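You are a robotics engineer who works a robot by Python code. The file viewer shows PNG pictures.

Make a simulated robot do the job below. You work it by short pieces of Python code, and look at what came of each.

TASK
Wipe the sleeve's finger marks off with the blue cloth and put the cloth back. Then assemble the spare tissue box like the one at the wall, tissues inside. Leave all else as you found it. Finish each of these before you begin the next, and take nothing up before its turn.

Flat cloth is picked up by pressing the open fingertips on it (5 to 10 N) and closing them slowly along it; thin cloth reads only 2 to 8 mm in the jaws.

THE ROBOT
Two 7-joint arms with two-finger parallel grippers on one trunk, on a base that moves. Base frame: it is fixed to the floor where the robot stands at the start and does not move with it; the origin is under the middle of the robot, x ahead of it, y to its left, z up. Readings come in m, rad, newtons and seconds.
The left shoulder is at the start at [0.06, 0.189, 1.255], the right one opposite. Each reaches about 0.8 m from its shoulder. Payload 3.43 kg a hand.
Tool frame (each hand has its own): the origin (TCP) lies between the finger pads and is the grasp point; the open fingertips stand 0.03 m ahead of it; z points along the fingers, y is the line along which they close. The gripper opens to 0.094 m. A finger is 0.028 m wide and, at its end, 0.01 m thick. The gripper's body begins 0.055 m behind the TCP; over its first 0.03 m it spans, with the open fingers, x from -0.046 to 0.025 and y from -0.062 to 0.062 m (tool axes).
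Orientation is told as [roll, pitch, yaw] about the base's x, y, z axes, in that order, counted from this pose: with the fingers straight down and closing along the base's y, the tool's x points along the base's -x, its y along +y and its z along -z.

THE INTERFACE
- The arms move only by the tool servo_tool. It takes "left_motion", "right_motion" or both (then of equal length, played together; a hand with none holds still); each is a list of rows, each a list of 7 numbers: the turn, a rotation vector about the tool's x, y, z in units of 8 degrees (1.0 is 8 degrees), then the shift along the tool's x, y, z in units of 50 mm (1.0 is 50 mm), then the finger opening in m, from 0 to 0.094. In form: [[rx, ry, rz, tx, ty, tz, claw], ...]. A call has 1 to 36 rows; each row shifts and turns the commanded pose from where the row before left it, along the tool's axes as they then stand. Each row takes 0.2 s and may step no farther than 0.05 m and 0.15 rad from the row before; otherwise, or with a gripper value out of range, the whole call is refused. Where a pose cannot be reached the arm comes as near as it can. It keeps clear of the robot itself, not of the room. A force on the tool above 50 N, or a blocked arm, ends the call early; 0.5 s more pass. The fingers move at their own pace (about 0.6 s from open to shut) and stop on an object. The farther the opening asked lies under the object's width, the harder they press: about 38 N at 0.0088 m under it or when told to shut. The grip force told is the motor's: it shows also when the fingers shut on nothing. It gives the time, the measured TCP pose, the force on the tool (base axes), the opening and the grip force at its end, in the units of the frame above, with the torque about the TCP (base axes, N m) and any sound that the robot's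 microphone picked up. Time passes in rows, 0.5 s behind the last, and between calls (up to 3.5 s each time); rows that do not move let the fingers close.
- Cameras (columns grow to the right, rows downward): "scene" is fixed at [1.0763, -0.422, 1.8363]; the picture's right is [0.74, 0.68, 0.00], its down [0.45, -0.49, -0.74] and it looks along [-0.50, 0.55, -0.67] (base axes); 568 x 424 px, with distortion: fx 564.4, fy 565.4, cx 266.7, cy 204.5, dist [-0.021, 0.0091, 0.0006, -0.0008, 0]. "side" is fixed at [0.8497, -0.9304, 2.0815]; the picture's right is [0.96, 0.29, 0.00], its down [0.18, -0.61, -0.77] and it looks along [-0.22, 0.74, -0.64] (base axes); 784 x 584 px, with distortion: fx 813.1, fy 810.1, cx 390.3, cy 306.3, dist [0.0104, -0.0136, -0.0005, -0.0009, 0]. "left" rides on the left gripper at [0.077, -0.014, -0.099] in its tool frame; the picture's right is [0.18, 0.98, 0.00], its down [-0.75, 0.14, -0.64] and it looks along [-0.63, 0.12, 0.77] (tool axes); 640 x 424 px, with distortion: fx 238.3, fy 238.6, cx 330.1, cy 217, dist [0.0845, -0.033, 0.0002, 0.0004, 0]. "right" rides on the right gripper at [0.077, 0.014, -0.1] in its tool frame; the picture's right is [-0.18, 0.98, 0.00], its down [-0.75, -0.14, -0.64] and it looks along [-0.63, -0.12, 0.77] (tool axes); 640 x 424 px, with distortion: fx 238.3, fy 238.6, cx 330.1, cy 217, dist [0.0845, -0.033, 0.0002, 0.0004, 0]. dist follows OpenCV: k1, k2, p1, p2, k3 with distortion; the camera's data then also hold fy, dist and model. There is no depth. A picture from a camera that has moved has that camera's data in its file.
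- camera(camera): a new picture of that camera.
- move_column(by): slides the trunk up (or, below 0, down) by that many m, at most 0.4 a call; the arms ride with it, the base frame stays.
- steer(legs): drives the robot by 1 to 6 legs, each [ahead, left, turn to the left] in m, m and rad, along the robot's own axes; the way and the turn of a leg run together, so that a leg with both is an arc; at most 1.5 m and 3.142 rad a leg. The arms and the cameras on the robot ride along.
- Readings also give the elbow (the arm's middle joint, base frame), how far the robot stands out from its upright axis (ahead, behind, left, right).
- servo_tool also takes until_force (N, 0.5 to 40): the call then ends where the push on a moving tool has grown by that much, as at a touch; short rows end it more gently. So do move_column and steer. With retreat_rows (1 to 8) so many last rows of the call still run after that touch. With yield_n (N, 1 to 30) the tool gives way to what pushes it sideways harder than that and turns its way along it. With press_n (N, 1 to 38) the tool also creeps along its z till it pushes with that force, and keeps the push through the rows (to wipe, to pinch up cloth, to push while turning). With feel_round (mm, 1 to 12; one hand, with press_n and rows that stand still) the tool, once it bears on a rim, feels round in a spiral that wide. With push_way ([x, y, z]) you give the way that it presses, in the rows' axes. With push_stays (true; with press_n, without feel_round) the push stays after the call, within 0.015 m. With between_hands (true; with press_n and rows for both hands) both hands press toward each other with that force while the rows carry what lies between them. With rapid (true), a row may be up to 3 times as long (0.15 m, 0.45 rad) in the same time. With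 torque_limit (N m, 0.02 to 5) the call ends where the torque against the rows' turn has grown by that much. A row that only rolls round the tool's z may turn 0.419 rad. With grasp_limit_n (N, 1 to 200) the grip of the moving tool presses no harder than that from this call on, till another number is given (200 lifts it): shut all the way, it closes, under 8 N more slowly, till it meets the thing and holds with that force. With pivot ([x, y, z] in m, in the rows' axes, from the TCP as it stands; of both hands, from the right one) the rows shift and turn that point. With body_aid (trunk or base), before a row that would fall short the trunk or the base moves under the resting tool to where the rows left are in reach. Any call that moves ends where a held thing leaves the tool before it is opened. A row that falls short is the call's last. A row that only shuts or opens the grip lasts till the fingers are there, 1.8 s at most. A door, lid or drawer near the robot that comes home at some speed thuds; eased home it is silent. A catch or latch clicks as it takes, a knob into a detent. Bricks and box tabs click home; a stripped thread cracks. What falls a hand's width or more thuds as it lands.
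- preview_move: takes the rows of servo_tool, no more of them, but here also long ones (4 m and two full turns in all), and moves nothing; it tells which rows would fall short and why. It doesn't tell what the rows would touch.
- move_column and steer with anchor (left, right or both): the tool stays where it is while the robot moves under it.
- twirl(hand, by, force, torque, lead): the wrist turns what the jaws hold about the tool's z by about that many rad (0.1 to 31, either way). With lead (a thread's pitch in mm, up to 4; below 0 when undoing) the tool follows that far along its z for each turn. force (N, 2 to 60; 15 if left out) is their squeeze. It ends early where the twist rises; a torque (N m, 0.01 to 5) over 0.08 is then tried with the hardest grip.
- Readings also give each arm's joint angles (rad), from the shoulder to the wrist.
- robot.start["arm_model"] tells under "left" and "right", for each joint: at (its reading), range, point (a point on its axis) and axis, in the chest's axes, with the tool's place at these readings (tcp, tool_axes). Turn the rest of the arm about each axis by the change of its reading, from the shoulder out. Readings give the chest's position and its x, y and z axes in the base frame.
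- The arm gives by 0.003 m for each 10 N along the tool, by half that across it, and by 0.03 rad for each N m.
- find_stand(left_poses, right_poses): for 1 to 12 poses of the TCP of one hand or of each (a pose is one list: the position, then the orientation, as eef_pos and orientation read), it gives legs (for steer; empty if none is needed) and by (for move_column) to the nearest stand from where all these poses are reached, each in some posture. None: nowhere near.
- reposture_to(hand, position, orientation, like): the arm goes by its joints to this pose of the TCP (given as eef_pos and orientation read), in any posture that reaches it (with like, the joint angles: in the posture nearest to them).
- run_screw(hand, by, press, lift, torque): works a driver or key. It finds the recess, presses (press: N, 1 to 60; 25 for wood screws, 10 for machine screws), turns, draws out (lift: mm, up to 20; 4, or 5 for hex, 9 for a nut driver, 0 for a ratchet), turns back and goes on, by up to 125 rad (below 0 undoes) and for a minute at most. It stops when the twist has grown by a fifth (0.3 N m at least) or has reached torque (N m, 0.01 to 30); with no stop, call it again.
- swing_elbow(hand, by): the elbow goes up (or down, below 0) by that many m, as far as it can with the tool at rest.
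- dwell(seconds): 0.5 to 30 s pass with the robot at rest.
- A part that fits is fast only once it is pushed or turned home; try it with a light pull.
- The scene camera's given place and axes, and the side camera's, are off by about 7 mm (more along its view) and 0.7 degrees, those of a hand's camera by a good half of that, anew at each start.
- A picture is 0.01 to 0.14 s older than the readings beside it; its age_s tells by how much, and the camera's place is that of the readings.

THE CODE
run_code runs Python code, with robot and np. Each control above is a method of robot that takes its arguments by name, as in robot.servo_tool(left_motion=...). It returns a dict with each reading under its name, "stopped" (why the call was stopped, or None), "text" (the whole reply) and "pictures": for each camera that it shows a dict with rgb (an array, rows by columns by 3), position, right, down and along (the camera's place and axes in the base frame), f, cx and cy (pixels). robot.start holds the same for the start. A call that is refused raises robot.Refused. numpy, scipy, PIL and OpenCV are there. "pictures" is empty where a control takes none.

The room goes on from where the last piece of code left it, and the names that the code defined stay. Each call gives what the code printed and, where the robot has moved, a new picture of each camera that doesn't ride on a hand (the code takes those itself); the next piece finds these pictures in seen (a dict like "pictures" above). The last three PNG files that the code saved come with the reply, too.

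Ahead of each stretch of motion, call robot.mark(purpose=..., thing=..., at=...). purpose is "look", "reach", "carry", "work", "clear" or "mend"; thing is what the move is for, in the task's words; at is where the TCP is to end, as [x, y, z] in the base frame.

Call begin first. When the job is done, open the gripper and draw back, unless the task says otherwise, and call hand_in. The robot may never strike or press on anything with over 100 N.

Request:
begin()

```text
The code runs in /workdir/runs/start0.
clock: 0.0
left_eef_pos: [0.2383, 0.5007, 1.1419]
left_orientation: [-0.001, 0.002, 0.0]
left_ft_force: [0.3, -0.4, 0.4]
left_moment: [0.01, 0.01, -0.02]
left_width: 0.094
left_grip_force: 0.0
left_joint angles: [1.051, 0.37, 0.063, 2.004, 0.0, 0.703, -1.051]
left_elbow: [0.1384, 0.3244, 1.5342]
right_eef_pos: [0.3253, -0.1283, 1.0481]
right_orientation: [-0.002, -0.001, 0.0]
right_ft_force: [-0.3, -0.7, -0.6]
right_moment: [0.01, -0.03, -0.01]
right_width: 0.0941
right_grip_force: 0.1
right_joint angles: [-0.223, 0.246, 0.469, 2.168, 0.0, 0.258, 0.223]
right_elbow: [0.2245, -0.1514, 1.5074]
trunk travel left (down, up): [-0.827, 0.163]
robot x, y, heading: [-0.002, 0.0029, -0.006]
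stands out: [0.372, 0.23, 0.562, 0.266]
chest position: [0.0008, 0.0016, 1.2545]
chest axes: [[1.0, 0.0, -0.0008], [0.0, 1.0, -0.0011], [0.0008, 0.0011, 1.0]]
at 0 s; pictures: scene, side
```

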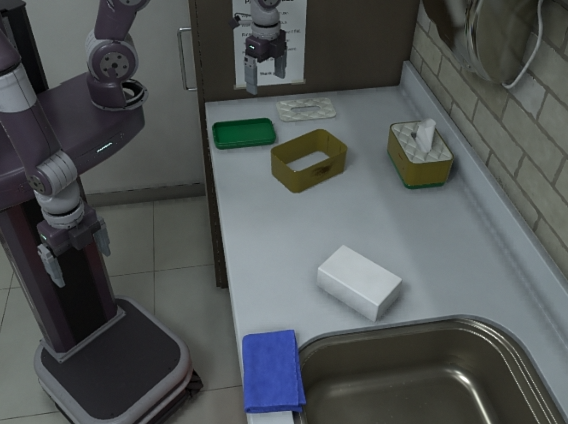

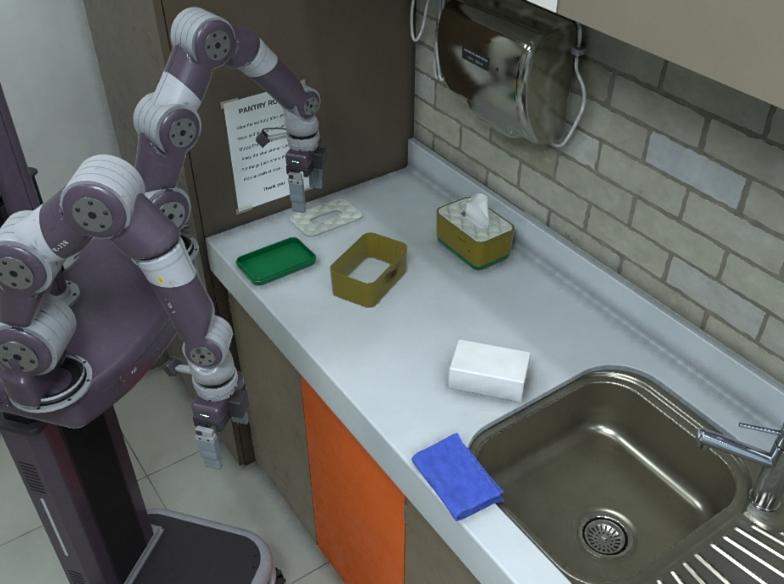

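```python
from PIL import Image
import cv2, json
S=robot.start
print(S.keys())
for k,v in S.items():
    if k not in('pictures','text'): print(k,v)
P=S['pictures']
for k,v in P.items():
    print(k,{a:b for a,b in v.items() if a!='rgb'})
def crop(p,box,s,name):
    im=Image.fromarray(p['rgb'] if isinstance(p,dict) else p).crop(box)
    im=im.resize((int(im.width*s),int(im.height*s)),Image.BICUBIC); im.save(name); return im
crop(P['side'],(220,170,540,330),4,'a.png')
crop(P['scene'],(200,80,470,210),5,'b.png')
```

```text
dict_keys(['stopped', 'text', 'clock', 'left_eef_pos', 'left_orientation', 'left_ft_force', 'left_moment', 'left_width', 'left_grip_force', 'left_joint angles', 'left_elbow', 'right_eef_pos', 'right_orientation', 'right_ft_force', 'right_moment', 'right_width', 'right_grip_force', 'right_joint angles', 'right_elbow', 'trunk travel left (down, up)', 'robot x, y, heading', 'stands out', 'chest position', 'chest axes', 'pictures', 'arm_model'])
stopped None
clock 0.0
left_eef_pos [0.2383, 0.5007, 1.1419]
left_orientation [-0.001, 0.002, 0.0]
left_ft_force [0.3, -0.4, 0.4]
left_moment [0.01, 0.01, -0.02]
left_width 0.094
left_grip_force 0.0
left_joint angles [1.051, 0.37, 0.063, 2.004, 0.0, 0.703, -1.051]
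left_elbow [0.1384, 0.3244, 1.5342]
right_eef_pos [0.3253, -0.1283, 1.0481]
right_orientation [-0.002, -0.001, 0.0]
right_ft_force [-0.3, -0.7, -0.6]
right_moment [0.01, -0.03, -0.01]
right_width 0.0941
right_grip_force 0.1
right_joint angles [-0.223, 0.246, 0.469, 2.168, 0.0, 0.258, 0.223]
right_elbow [0.2245, -0.1514, 1.5074]
trunk travel left (down, up) [-0.827, 0.163]
robot x, y, heading [-0.002, 0.0029, -0.006]
stands out [0.372, 0.23, 0.562, 0.266]
chest position [0.0008, 0.0016, 1.2545]
chest axes [[1.0, 0.0, -0.0008], [0.0, 1.0, -0.0011], [0.0008, 0.0011, 1.0]]
arm_model {'left': {'at': [1.04999, 0.37088, 0.06353, 2.00346, 0.0, 0.70389, -1.04999], 'range': [[-2.25147, 2.25147], [-0.31416, 2.70526], [-0.45379, 1.65806], [0.03491, 2.56563], [-2.86234, 2.86234], [-2.00713, 0.95993], [-3.00197, 3.00197]], 'point': [[0.059, 0.1876, -0.0993], [0.0589, 0.1875, 0.0007], [0.0874, 0.2372, 0.1487], [0.1362, 0.3223, 0.2783], [0.1773, 0.3939, 0.2348], [0.2366, 0.4973, 0.0948], [0.2367, 0.4974, 0.0248]], 'axis': [[-0.0008, -0.0011, 1.0], [-0.8674, 0.4975, -0.0002], [-0.8674, 0.4975, -0.0002], [-0.8674, 0.4975, -0.0002], [-0.3226, -0.5621, 0.7615], [-0.8674, 0.4976, -0.0002], [-0.0007, -0.0009, 1.0]], 'slides': [False, False, False, False, False, False, False], 'tcp': [0.2368, 0.4975, -0.1102], 'tool_axes': [[-1.0, 0.0, -0.0007], [0.0, 1.0, 0.0009], [0.0007, 0.0009, -1.0]]}, 'right': {'at': [-0.22393, 0.24539, 0.47019, 2.16805, -0.00017, 0.25813, 0.2241], 'range': [[-2.25147, 2.25147], [-0.31416, 2.70526], [-0.45379, 1.65806], [0.03491, 2.56563], [-2.86234, 2.86234], [-2.00713, 0.95993], [-3.00197, 3.00197]], 'point': [[0.059, -0.1901, -0.0998], [0.0589, -0.1902, 0.0002], [0.0964, -0.1818, 0.1543], [0.2234, -0.1529, 0.2515], [0.2777, -0.1405, 0.1767], [0.3236, -0.1299, -0.0011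], [0.3237, -0.1298, -0.0711]], 'axis': [[0.0008, 0.0011, -1.0], [-0.2221, 0.975, 0.0009], [-0.2221, 0.975, 0.0009], [-0.2221, 0.975, 0.0009], [0.2496, 0.0577, -0.9666], [-0.2222, 0.975, 0.0008], [0.0008, 0.001, -1.0]], 'slides': [False, False, False, False, False, False, False], 'tcp': [0.3238, -0.1297, -0.2061], 'tool_axes': [[-1.0, 0.0, -0.0008], [0.0, 1.0, 0.001], [0.0008, 0.001, -1.0]]}}
scene {'position': array([ 1.0763, -0.422 ,  1.8363]), 'right': array([0.7372, 0.6756, 0.    ]), 'down': array([ 0.451 , -0.4921, -0.7446]), 'along': array([-0.5031,  0.549 , -0.6675]), 'f': 564.4, 'cx': 266.7, 'cy': 204.5, 'fy': 565.4, 'dist': array([-0.021 ,  0.0091,  0.0006, -0.0008,  0.    ]), 'model': 'radial', 'age_s': 0.071}
right {'position': array([ 0.2474, -0.1116,  1.1481]), 'right': array([ 0.183 ,  0.9831, -0.0018]), 'down': array([ 0.7549, -0.1394,  0.6409]), 'along': array([ 0.6299, -0.1186, -0.7676]), 'f': 238.3, 'cx': 330.1, 'cy': 217.0, 'fy': 238.6, 'dist': array([ 0.0845, -0.033 ,  0.0002,  0.0004,  0.    ]), 'model': 'radial', 'age_s': 0.028}
left {'position': array([0.1635, 0.4841, 1.2433]), 'right': array([-0.1838,  0.983 , -0.001 ]), 'down': array([0.7551, 0.1418, 0.64  ]), 'along': array([ 0.6293,  0.1169, -0.7683]), 'f': 238.3, 'cx': 330.1, 'cy': 217.0, 'fy': 238.6, 'dist': array([ 0.0845, -0.033 ,  0.0002,  0.0004,  0.    ]), 'model': 'radial', 'age_s': 0.049}
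side {'position': array([ 0.8497, -0.9304,  2.0815]), 'right': array([0.958 , 0.2868, 0.    ]), 'down': array([ 0.1823, -0.6091, -0.7719]), 'along': array([-0.2213,  0.7395, -0.6358]), 'f': 813.1, 'cx': 390.3, 'cy': 306.3, 'fy': 810.1, 'dist': array([ 0.0104, -0.0136, -0.0005, -0.0009,  0.    ]), 'model': 'radial', 'age_s': 0.1}
at 0 s; pictures: a.png, b.png
```

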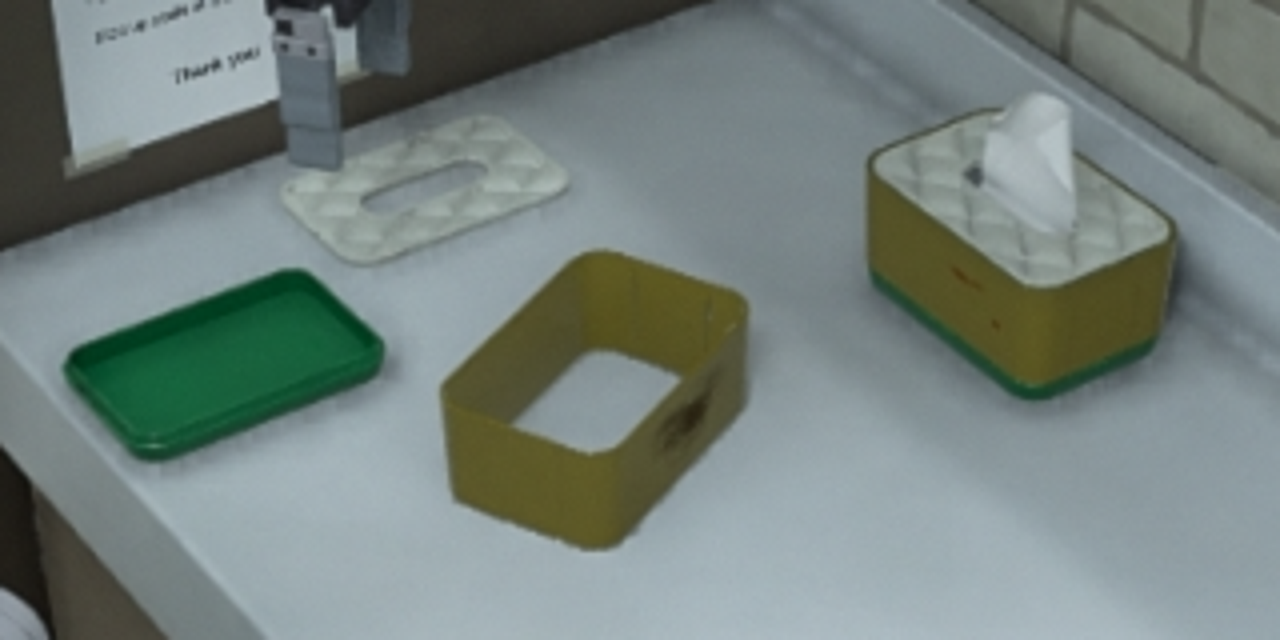

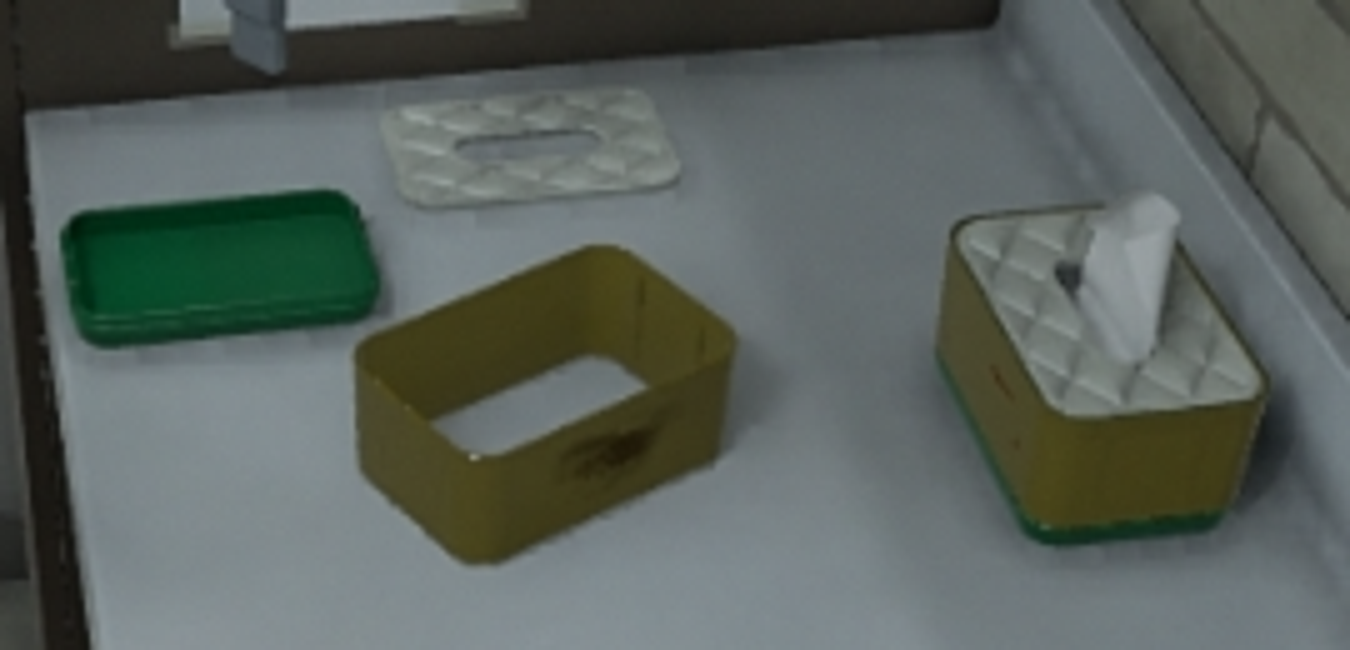

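```python
def cam(n):
    return robot.camera(camera=n)['pictures'][n]
L0=cam('left');R0=cam('right')
crop(L0,(0,0,640,424),2,'a.png');crop(R0,(0,0,640,424),2,'b.png')
crop(P['side'],(210,80,320,220),7,'c.png')
```

```text
at 0 s; pictures: a.png, b.png, c.png
```

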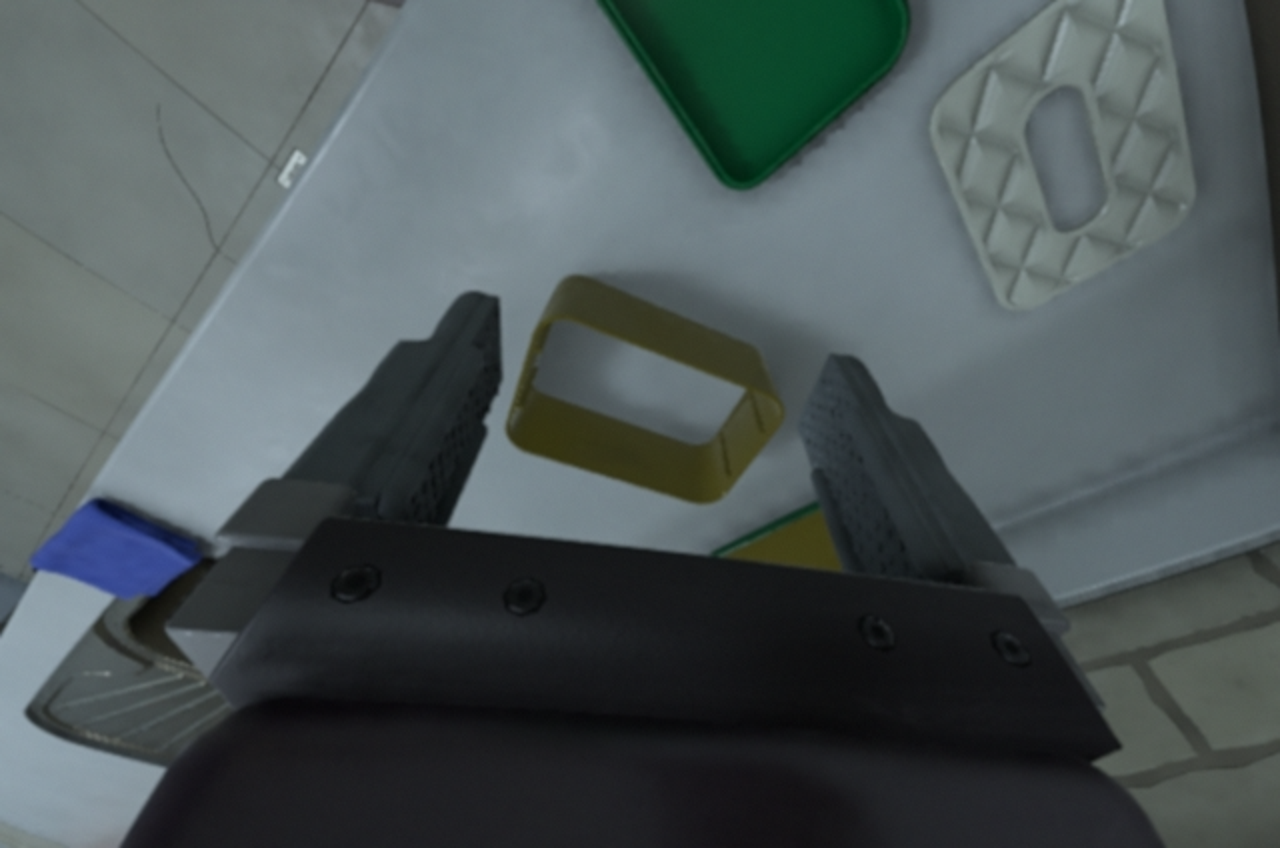

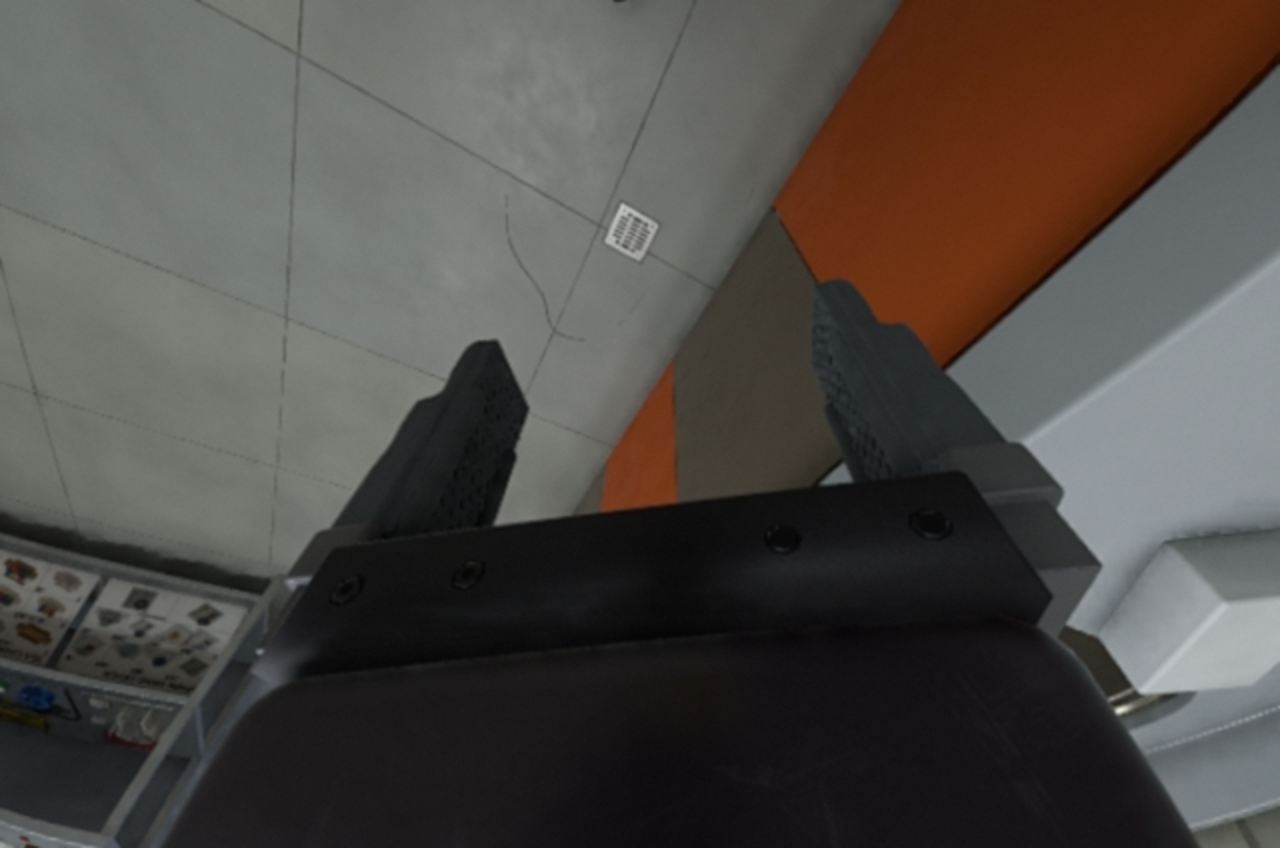

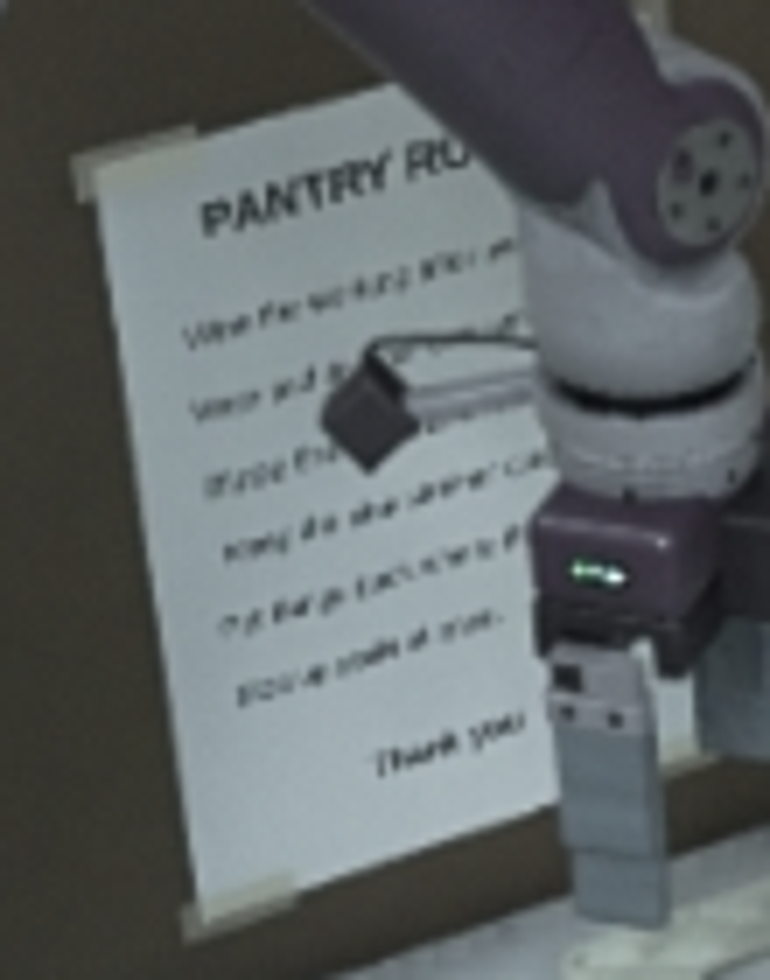

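```python
from scipy.spatial.transform import Rotation as Rot
from scipy.optimize import least_squares
from PIL import ImageDraw
np.set_printoptions(precision=4,suppress=True,linewidth=150)
def Kd(p): return np.array([[p['f'],0,p['cx']],[0,p['fy'],p['cy']],[0,0,1.]]),np.array(p['dist'],float)
def Rc(p):
    R=np.array([p['right'],p['down'],p['along']],float).T
    u,s,vt=np.linalg.svd(R); return u@vt
def ray(p,uv):
    K,d=Kd(p); n=cv2.undistortPointsIter(np.array([[uv]],float),K,d,None,None,(cv2.TERM_CRITERIA_COUNT|cv2.TERM_CRITERIA_EPS,50,1e-9))[0,0]
    v=Rc(p)@np.array([n[0],n[1],1]); return np.array(p['position'],float),v/np.linalg.norm(v)
def onz(p,uv,z):
    o,v=ray(p,uv); return o+v*(z-o[2])/v[2]
def proj(p,X):
    X=np.atleast_2d(np.array(X,float)); K,d=Kd(p); Y=(X-p['position'])@Rc(p)
    return cv2.projectPoints(Y,np.zeros(3),np.zeros(3),K,d)[0][:,0]
def tri(*obs):
    A=np.zeros((3,3));b=np.zeros(3);rs=[]
    for p,uv in obs:
        o,v=ray(p,uv);M=np.eye(3)-np.outer(v,v);A+=M;b+=M@o;rs.append((o,M))
    X=np.linalg.solve(A,b); return X,[round(float(np.linalg.norm(M@(X-o))),4) for o,M in rs]
def avg(n,k=6):
    ps=[cam(n) for i in range(k)]
    p=dict(ps[-1]); p['rgb']=np.mean([q['rgb'].astype(float) for q in ps],0).round().astype(np.uint8); return p
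def view(p,box,s,name,pts=None,lines=None,grid=10,gam=1.0):
    a=p['rgb'] if isinstance(p,dict) else p
    if gam!=1: a=(255*(a/255.)**gam).astype(np.uint8)
    im=Image.fromarray(a).crop(box); im=im.resize((int(im.width*s),int(im.height*s)),Image.BICUBIC)
    d=ImageDraw.Draw(im)
    T=lambda u,v:((u+.5-box[0])*s,(v+.5-box[1])*s)
    if grid:
        for u in range(-(-box[0]//grid)*grid,box[2],grid):
            x=T(u,0)[0]; d.line([(x,0),(x,8)],fill='yellow'); d.text((x+2,8),str(u),fill='yellow')
        for v in range(-(-box[1]//grid)*grid,box[3],grid):
            y=T(0,v)[1]; d.line([(0,y),(8,y)],fill='yellow'); d.text((10,y-5),str(v),fill='yellow')
    if pts is not None:
        for u,v in proj(p,pts):
            x,y=T(u,v); d.ellipse([x-3,y-3,x+3,y+3],outline='red')
    if lines is not None:
        for ln in lines:
            d.line([T(*q) for q in proj(p,ln)],fill='red')
    im.save(name); return im
SC0=avg('scene');SD0=avg('side');L0=avg('left');R0=avg('right')
view(L0,(240,125,400,265),7,'a.png',gam=0.7)
view(SD0,(320,220,420,315),10,'b.png',gam=0.8)
view(SC0,(262,120,357,200),11,'c.png',gam=0.7)
```

```text
at 0 s; pictures: a.png, b.png, c.png
```

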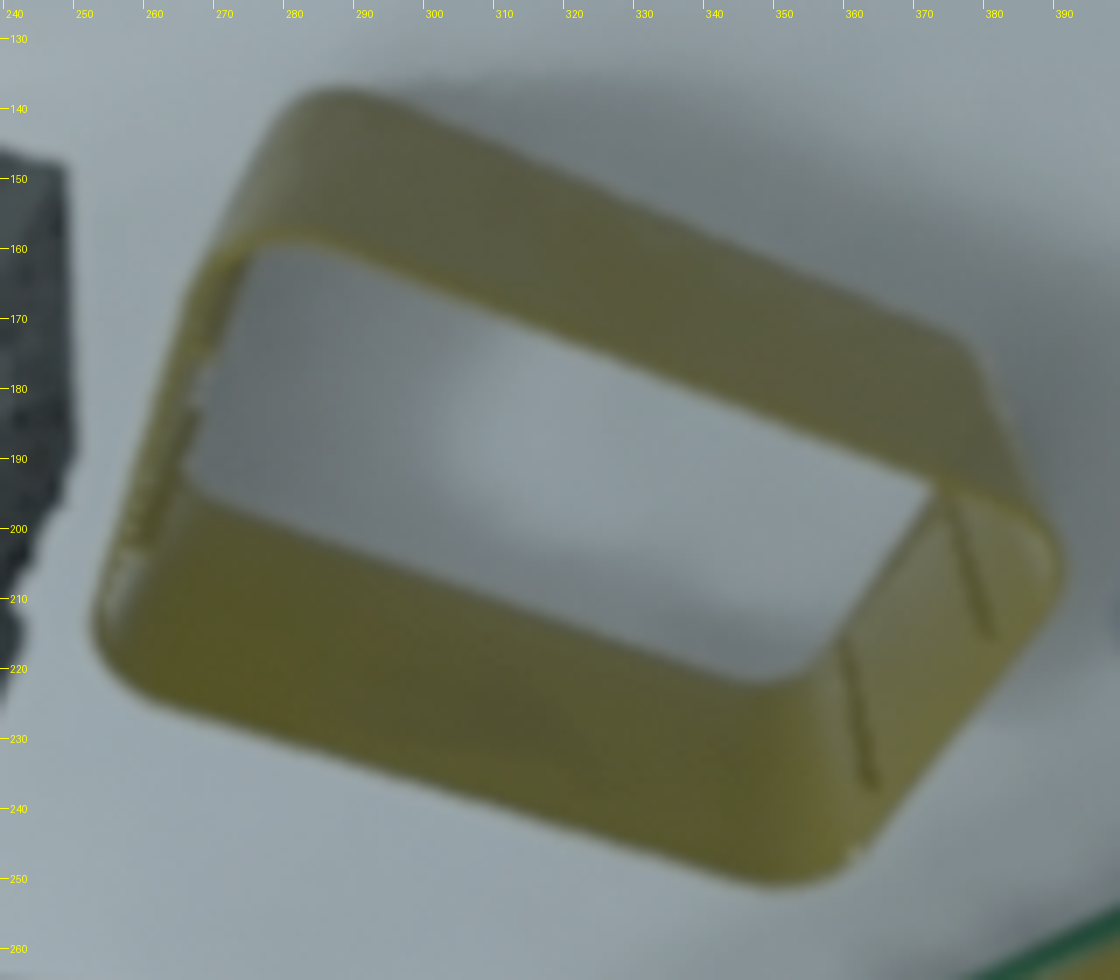

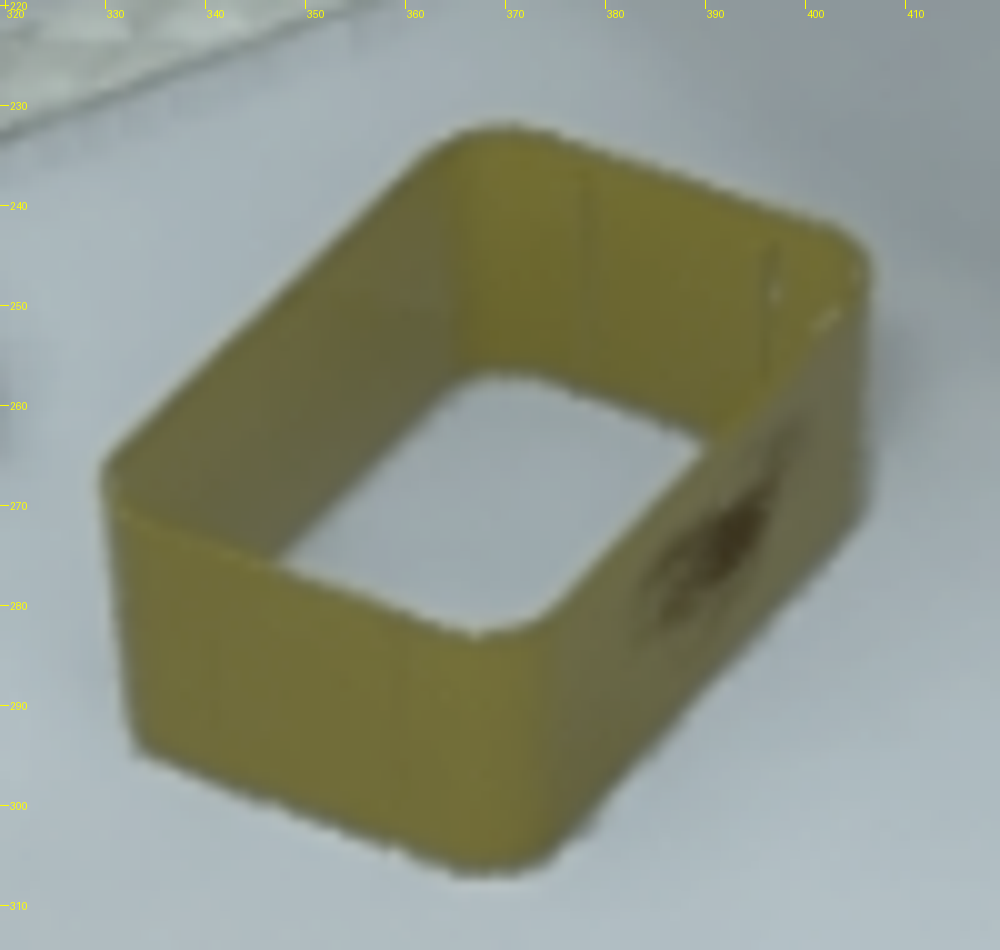

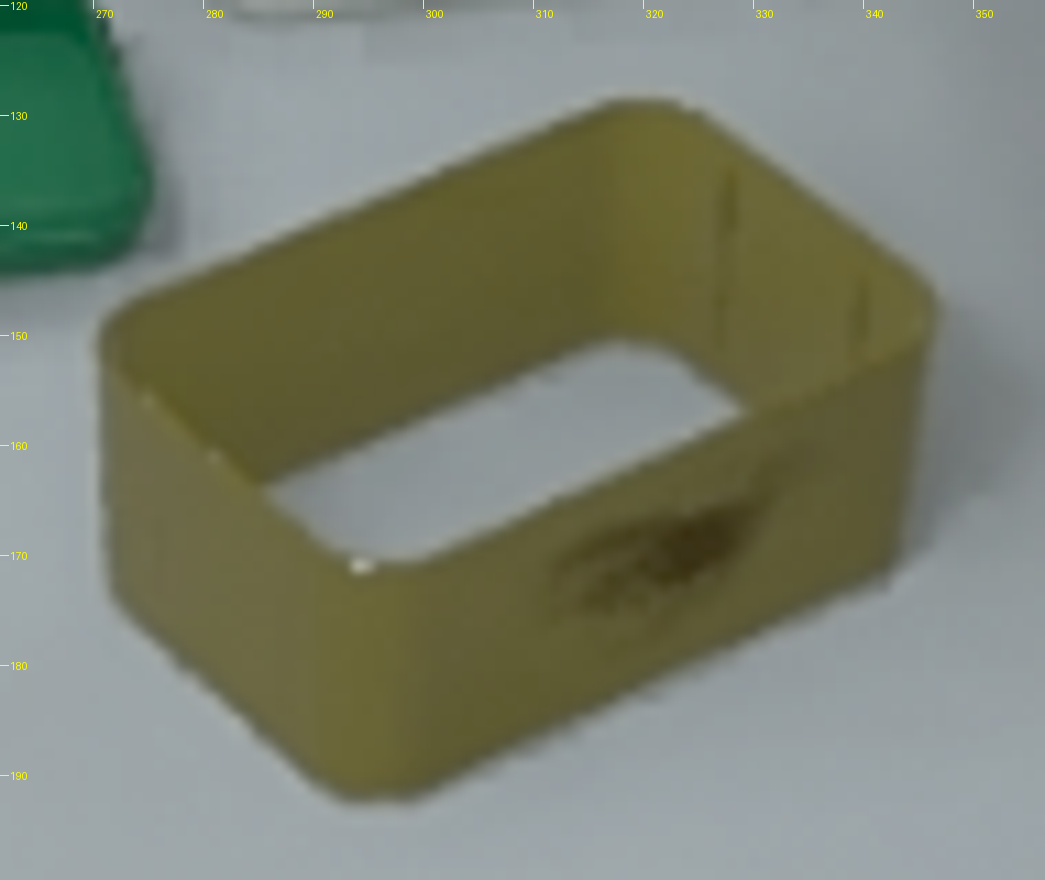

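```python
view(L0,(280,0,620,170),4,'a.png',gam=0.6,grid=20)
view(SD0,(228,190,368,295),9,'b.png',gam=0.7)
view(SC0,(205,88,345,158),9,'c.png',gam=0.6)
```

```text
at 0 s; pictures: a.png, b.png, c.png
```

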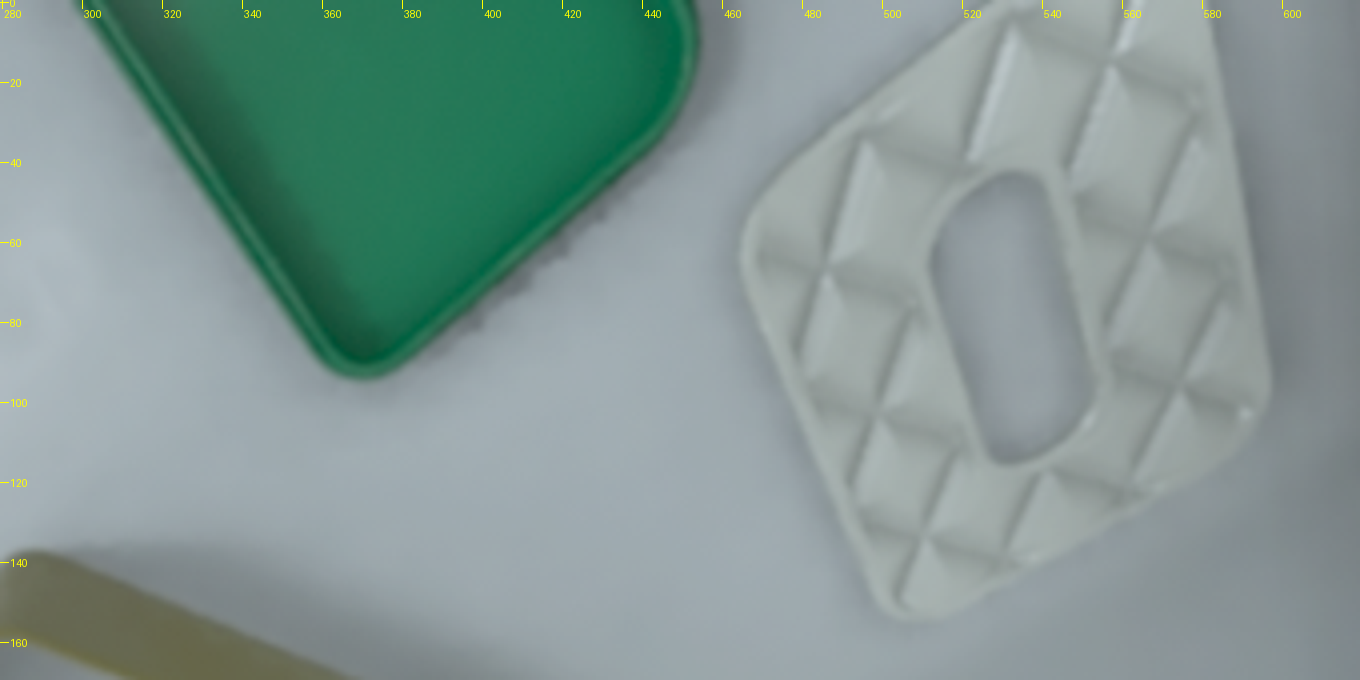

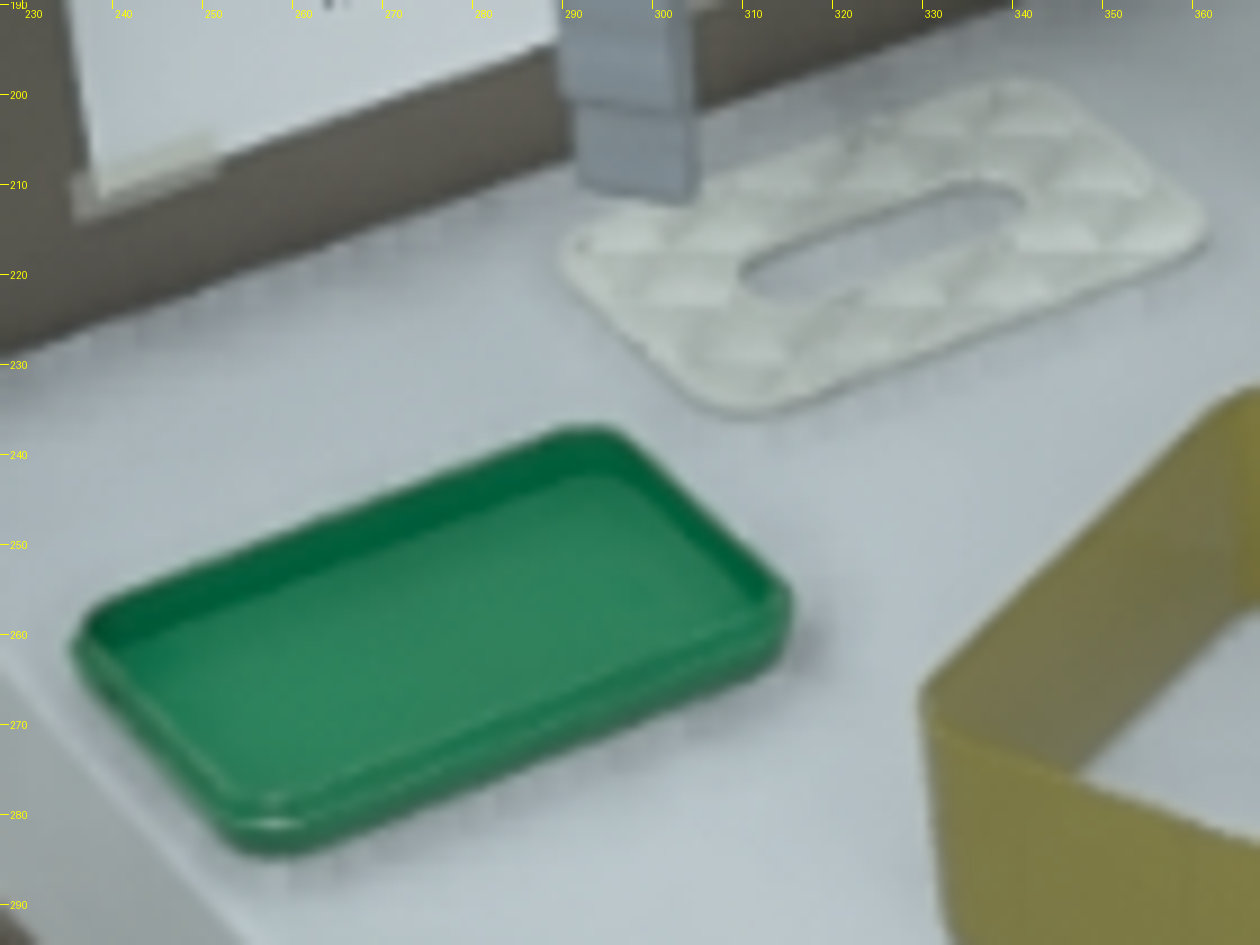

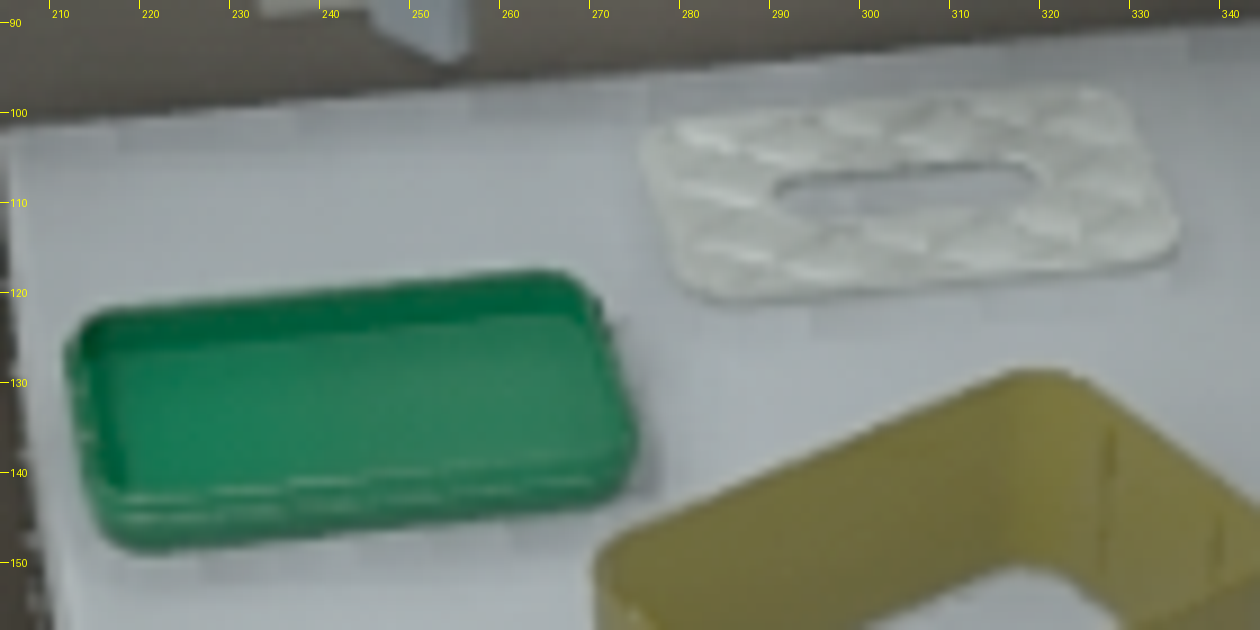

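```python
a=view(SD0,(428,185,523,277),8,'a.png',gam=0.7)
b=view(SC0,(380,110,462,195),8,'a.png',gam=0.6)
def side(ims,name):
    W=sum(i.width for i in ims);H=max(i.height for i in ims);o=Image.new('RGB',(W,H));x=0
    for i in ims:o.paste(i,(x,0));x+=i.width
    o.save(name)
side([a,b],'a.png')
view(SD0,(400,330,550,530),5,'b.png')
view(SC0,(230,235,420,424),5,'c.png',gam=.8)
```

```text
at 0 s; pictures: a.png, b.png, c.png
```

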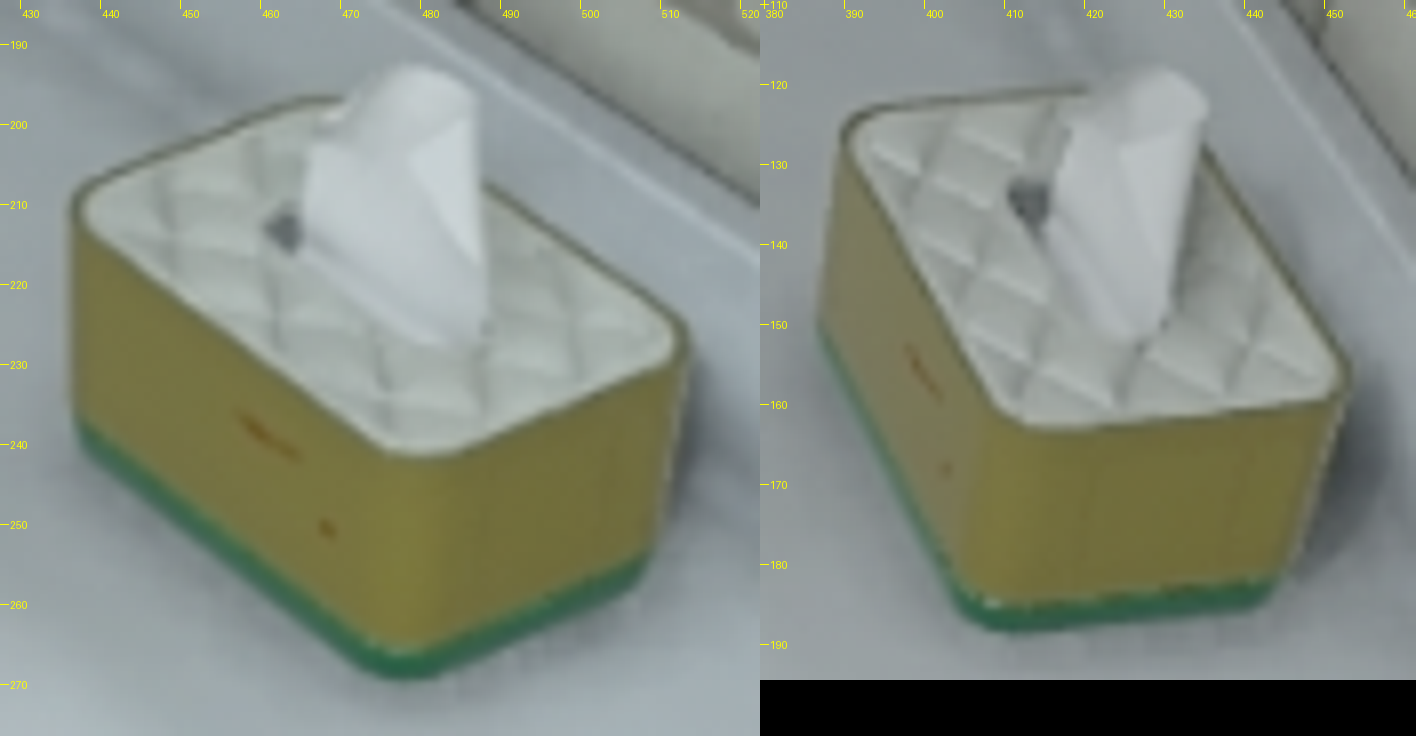

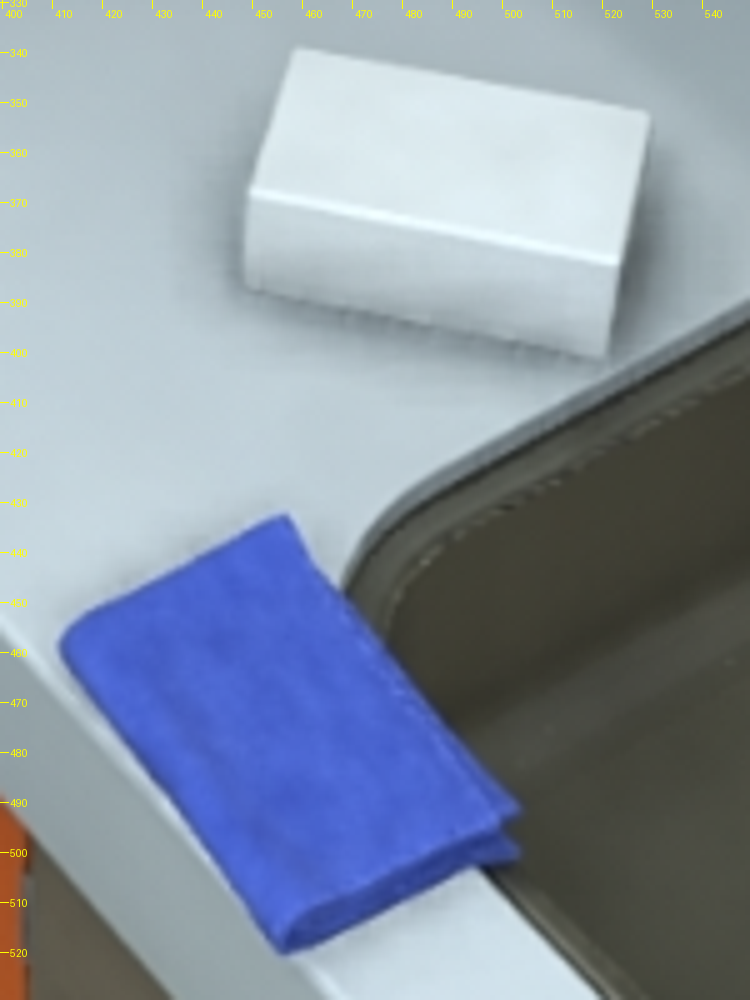

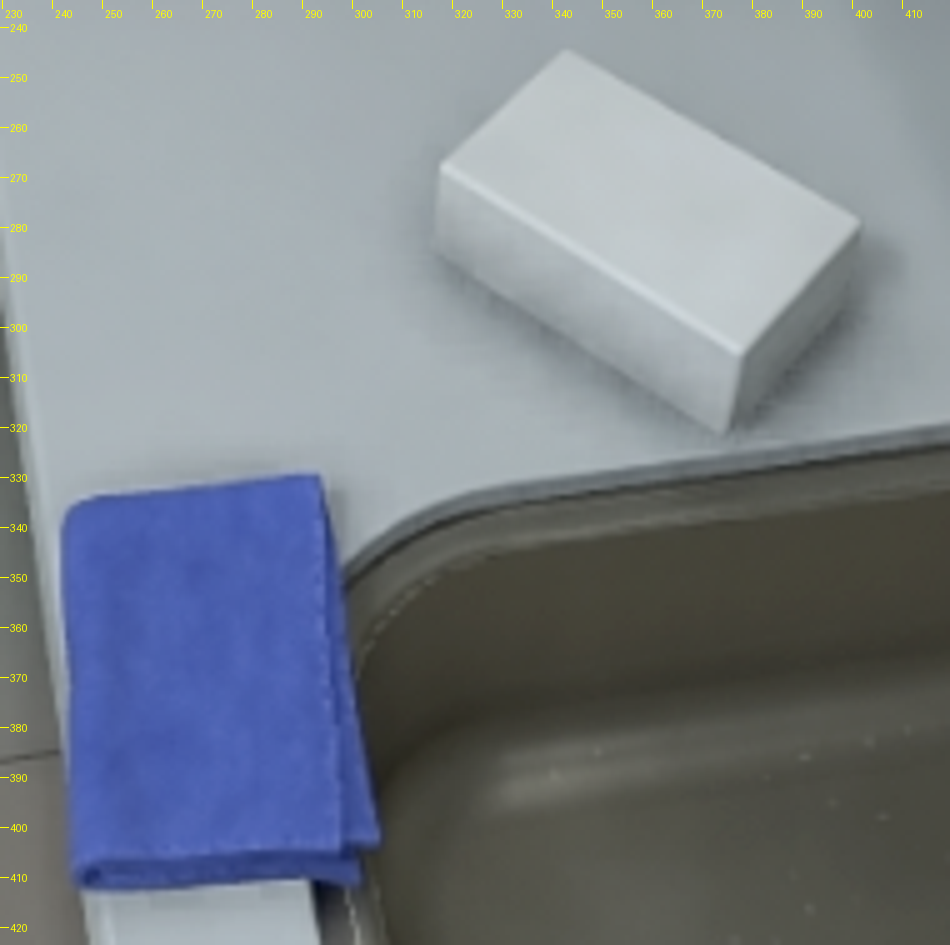

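```python
def t2(sd,sc): return tri((SD0,sd),(SC0,sc))
print('tissue top')
T=[t2((458.5,339),(343,244.3)),t2((529.8,352.5),(401.8,279)),t2((523,382),(377.7,305.5)),t2((449.5,367.5),(317.7,267.7))]
for t in T:print(t)
for i in range(4):print(np.linalg.norm(T[i][0]-T[(i+1)%4][0]))
print('bottom',t2((521,401),(375,321.5)),t2((448.5,387),(316.5,285)))
print('cloth')
C=[t2((457,432.5),(293.3,329.5)),t2((412,457),(242.5,337)),t2((456.5,518),(245,410.5)),t2((504,491.5),(305.7,403)),t2((503.5,501),(301.7,411.3))]
for t in C:print(t)
print('rib tops',tri((SD0,(378.2,236.5)),(SC0,(328,135)),(L0,(381,215.5))),tri((SD0,(396.7,243.7)),(SC0,(340,144.5)),(L0,(364.3,237.3))))
print('slot ends',tri((SD0,(309,220.5)),(SC0,(290.5,109.3)),(L0,(523,44))),tri((SD0,(341,211)),(SC0,(320.5,107.8)),(L0,(541,113))))
print('mark',t2((392,274),(323,169.5)))
```

```text
tissue top
(array([0.6241, 0.3154, 0.9583]), [0.0011, 0.0011])
(array([0.772 , 0.3163, 0.9592]), [0.0016, 0.0016])
(array([0.773 , 0.2289, 0.9575]), [0.0011, 0.0011])
(array([0.6265, 0.225 , 0.9599]), [0.0009, 0.0009])
0.1479231224610023
0.08735034220318616
0.146557747004711
0.09051568598426708
bottom (array([0.7738, 0.2309, 0.9036]), [0.002, 0.002]) (array([0.6268, 0.226 , 0.9042]), [0.001, 0.001])
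cloth
(array([0.6736, 0.0941, 0.924 ]), [0.0015, 0.0015])
(array([0.6063, 0.0213, 0.9122]), [0.0008, 0.0008])
(array([ 0.7148, -0.0835,  0.908 ]), [0.0011, 0.0011])
(array([0.7821, 0.0028, 0.8997]), [0.0016, 0.0016])
(array([ 0.7843, -0.0102,  0.8899]), [0.002, 0.002])
rib tops (array([0.3635, 0.5952, 0.9789]), [0.0005, 0.0004, 0.0003]) (array([0.4121, 0.5842, 0.9765]), [0.0011, 0.0007, 0.0007])
slot ends (array([0.1529, 0.687 , 0.9259]), [0.0046, 0.0026, 0.0022]) (array([0.2122, 0.7581, 0.9227]), [0.0023, 0.0013, 0.0011])
mark (array([0.4264, 0.497 , 0.9526]), [0.0008, 0.0008])
at 0 s; pictures: none, as the robot has not moved
```

```python
zc=0.908
print('front edge',[onz(SD0,q,zc) for q in [(209,240),(255,293),(400,452),(466,529)]])
print('front edge sc',[onz(SC0,q,zc) for q in [(206,102),(212,157),(231,280),(247.5,423)]])
print('cab',[onz(SD0,q,zc) for q in [(228,228.5),(338,190),(408,166)]])
print('sleeve top',[onz(L0,q,0.982) for q in [(271,155),(395,200),(357,255),(250,221)]])
print('sleeve top',[onz(SD0,q,0.982) for q in [(326.5,269),(366,230),(411,244),(370,285)]])
print('base',[onz(SD0,q,0.925) for q in [(234,258.5),(294,235),(317.5,257),(255,281)]])
print('lid',[onz(SD0,q,0.915) for q in [(286,216.5),(343,196),(365,217),(307,238)]])
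def rrect(cx,cy,a,L,W,r,z,n=12,nc=5):
    pts=[]
    cs=[(L/2-r,W/2-r),(-L/2+r,W/2-r),(-L/2+r,-W/2+r),(L/2-r,-W/2+r)]
    for i,(x,y) in enumerate(cs):
        for t in np.linspace(i*np.pi/2,(i+1)*np.pi/2,nc): pts.append((x+r*np.cos(t),y+r*np.sin(t)))
        t=(i+1)*np.pi/2; x2,y2=cs[(i+1)%4]
        for s in np.linspace(0,1,n+2)[1:-1]: pts.append((x+(x2-x)*s+r*np.cos(t),y+(y2-y)*s+r*np.sin(t)))
    pts=np.array(pts);c,s=np.cos(a),np.sin(a)
    return np.c_[cx+c*pts[:,0]-s*pts[:,1],cy+s*pts[:,0]+c*pts[:,1],np.full(len(pts),z)]
cl=lambda a:np.r_[a,a[:1]]
```

```text
front edge [array([-0.0715,  0.556 ,  0.908 ]), array([0.1273, 0.3912, 0.908 ]), array([0.5814, 0.0291, 0.908 ]), array([ 0.7362, -0.1017,  0.908 ])]
front edge sc [array([-0.082 ,  0.5642,  0.908 ]), array([0.1364, 0.3834, 0.908 ]), array([0.4838, 0.1112, 0.908 ]), array([ 0.733 , -0.0963,  0.908 ])]
cab [array([-0.0482,  0.617 ,  0.908 ]), array([0.1589, 0.8765, 0.908 ]), array([0.3075, 1.0586, 0.908 ])]
sleeve top [array([0.298, 0.439, 0.982]), array([0.3324, 0.6038, 0.982 ]), array([0.449 , 0.5821, 0.982 ]), array([0.4061, 0.4122, 0.982 ])]
sleeve top [array([0.2913, 0.4343, 0.982 ]), array([0.3281, 0.6087, 0.982 ]), array([0.4473, 0.5833, 0.982 ]), array([0.403 , 0.4064, 0.982 ])]
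base [array([0.0346, 0.4808, 0.925 ]), array([0.1354, 0.6155, 0.925 ]), array([0.2248, 0.5443, 0.925 ]), array([0.1193, 0.4134, 0.925 ])]
lid [array([0.0774, 0.7022, 0.915 ]), array([0.1863, 0.8404, 0.915 ]), array([0.2752, 0.7592, 0.915 ]), array([0.1655, 0.6258, 0.915 ])]
at 0 s; pictures: none, as the robot has not moved
```

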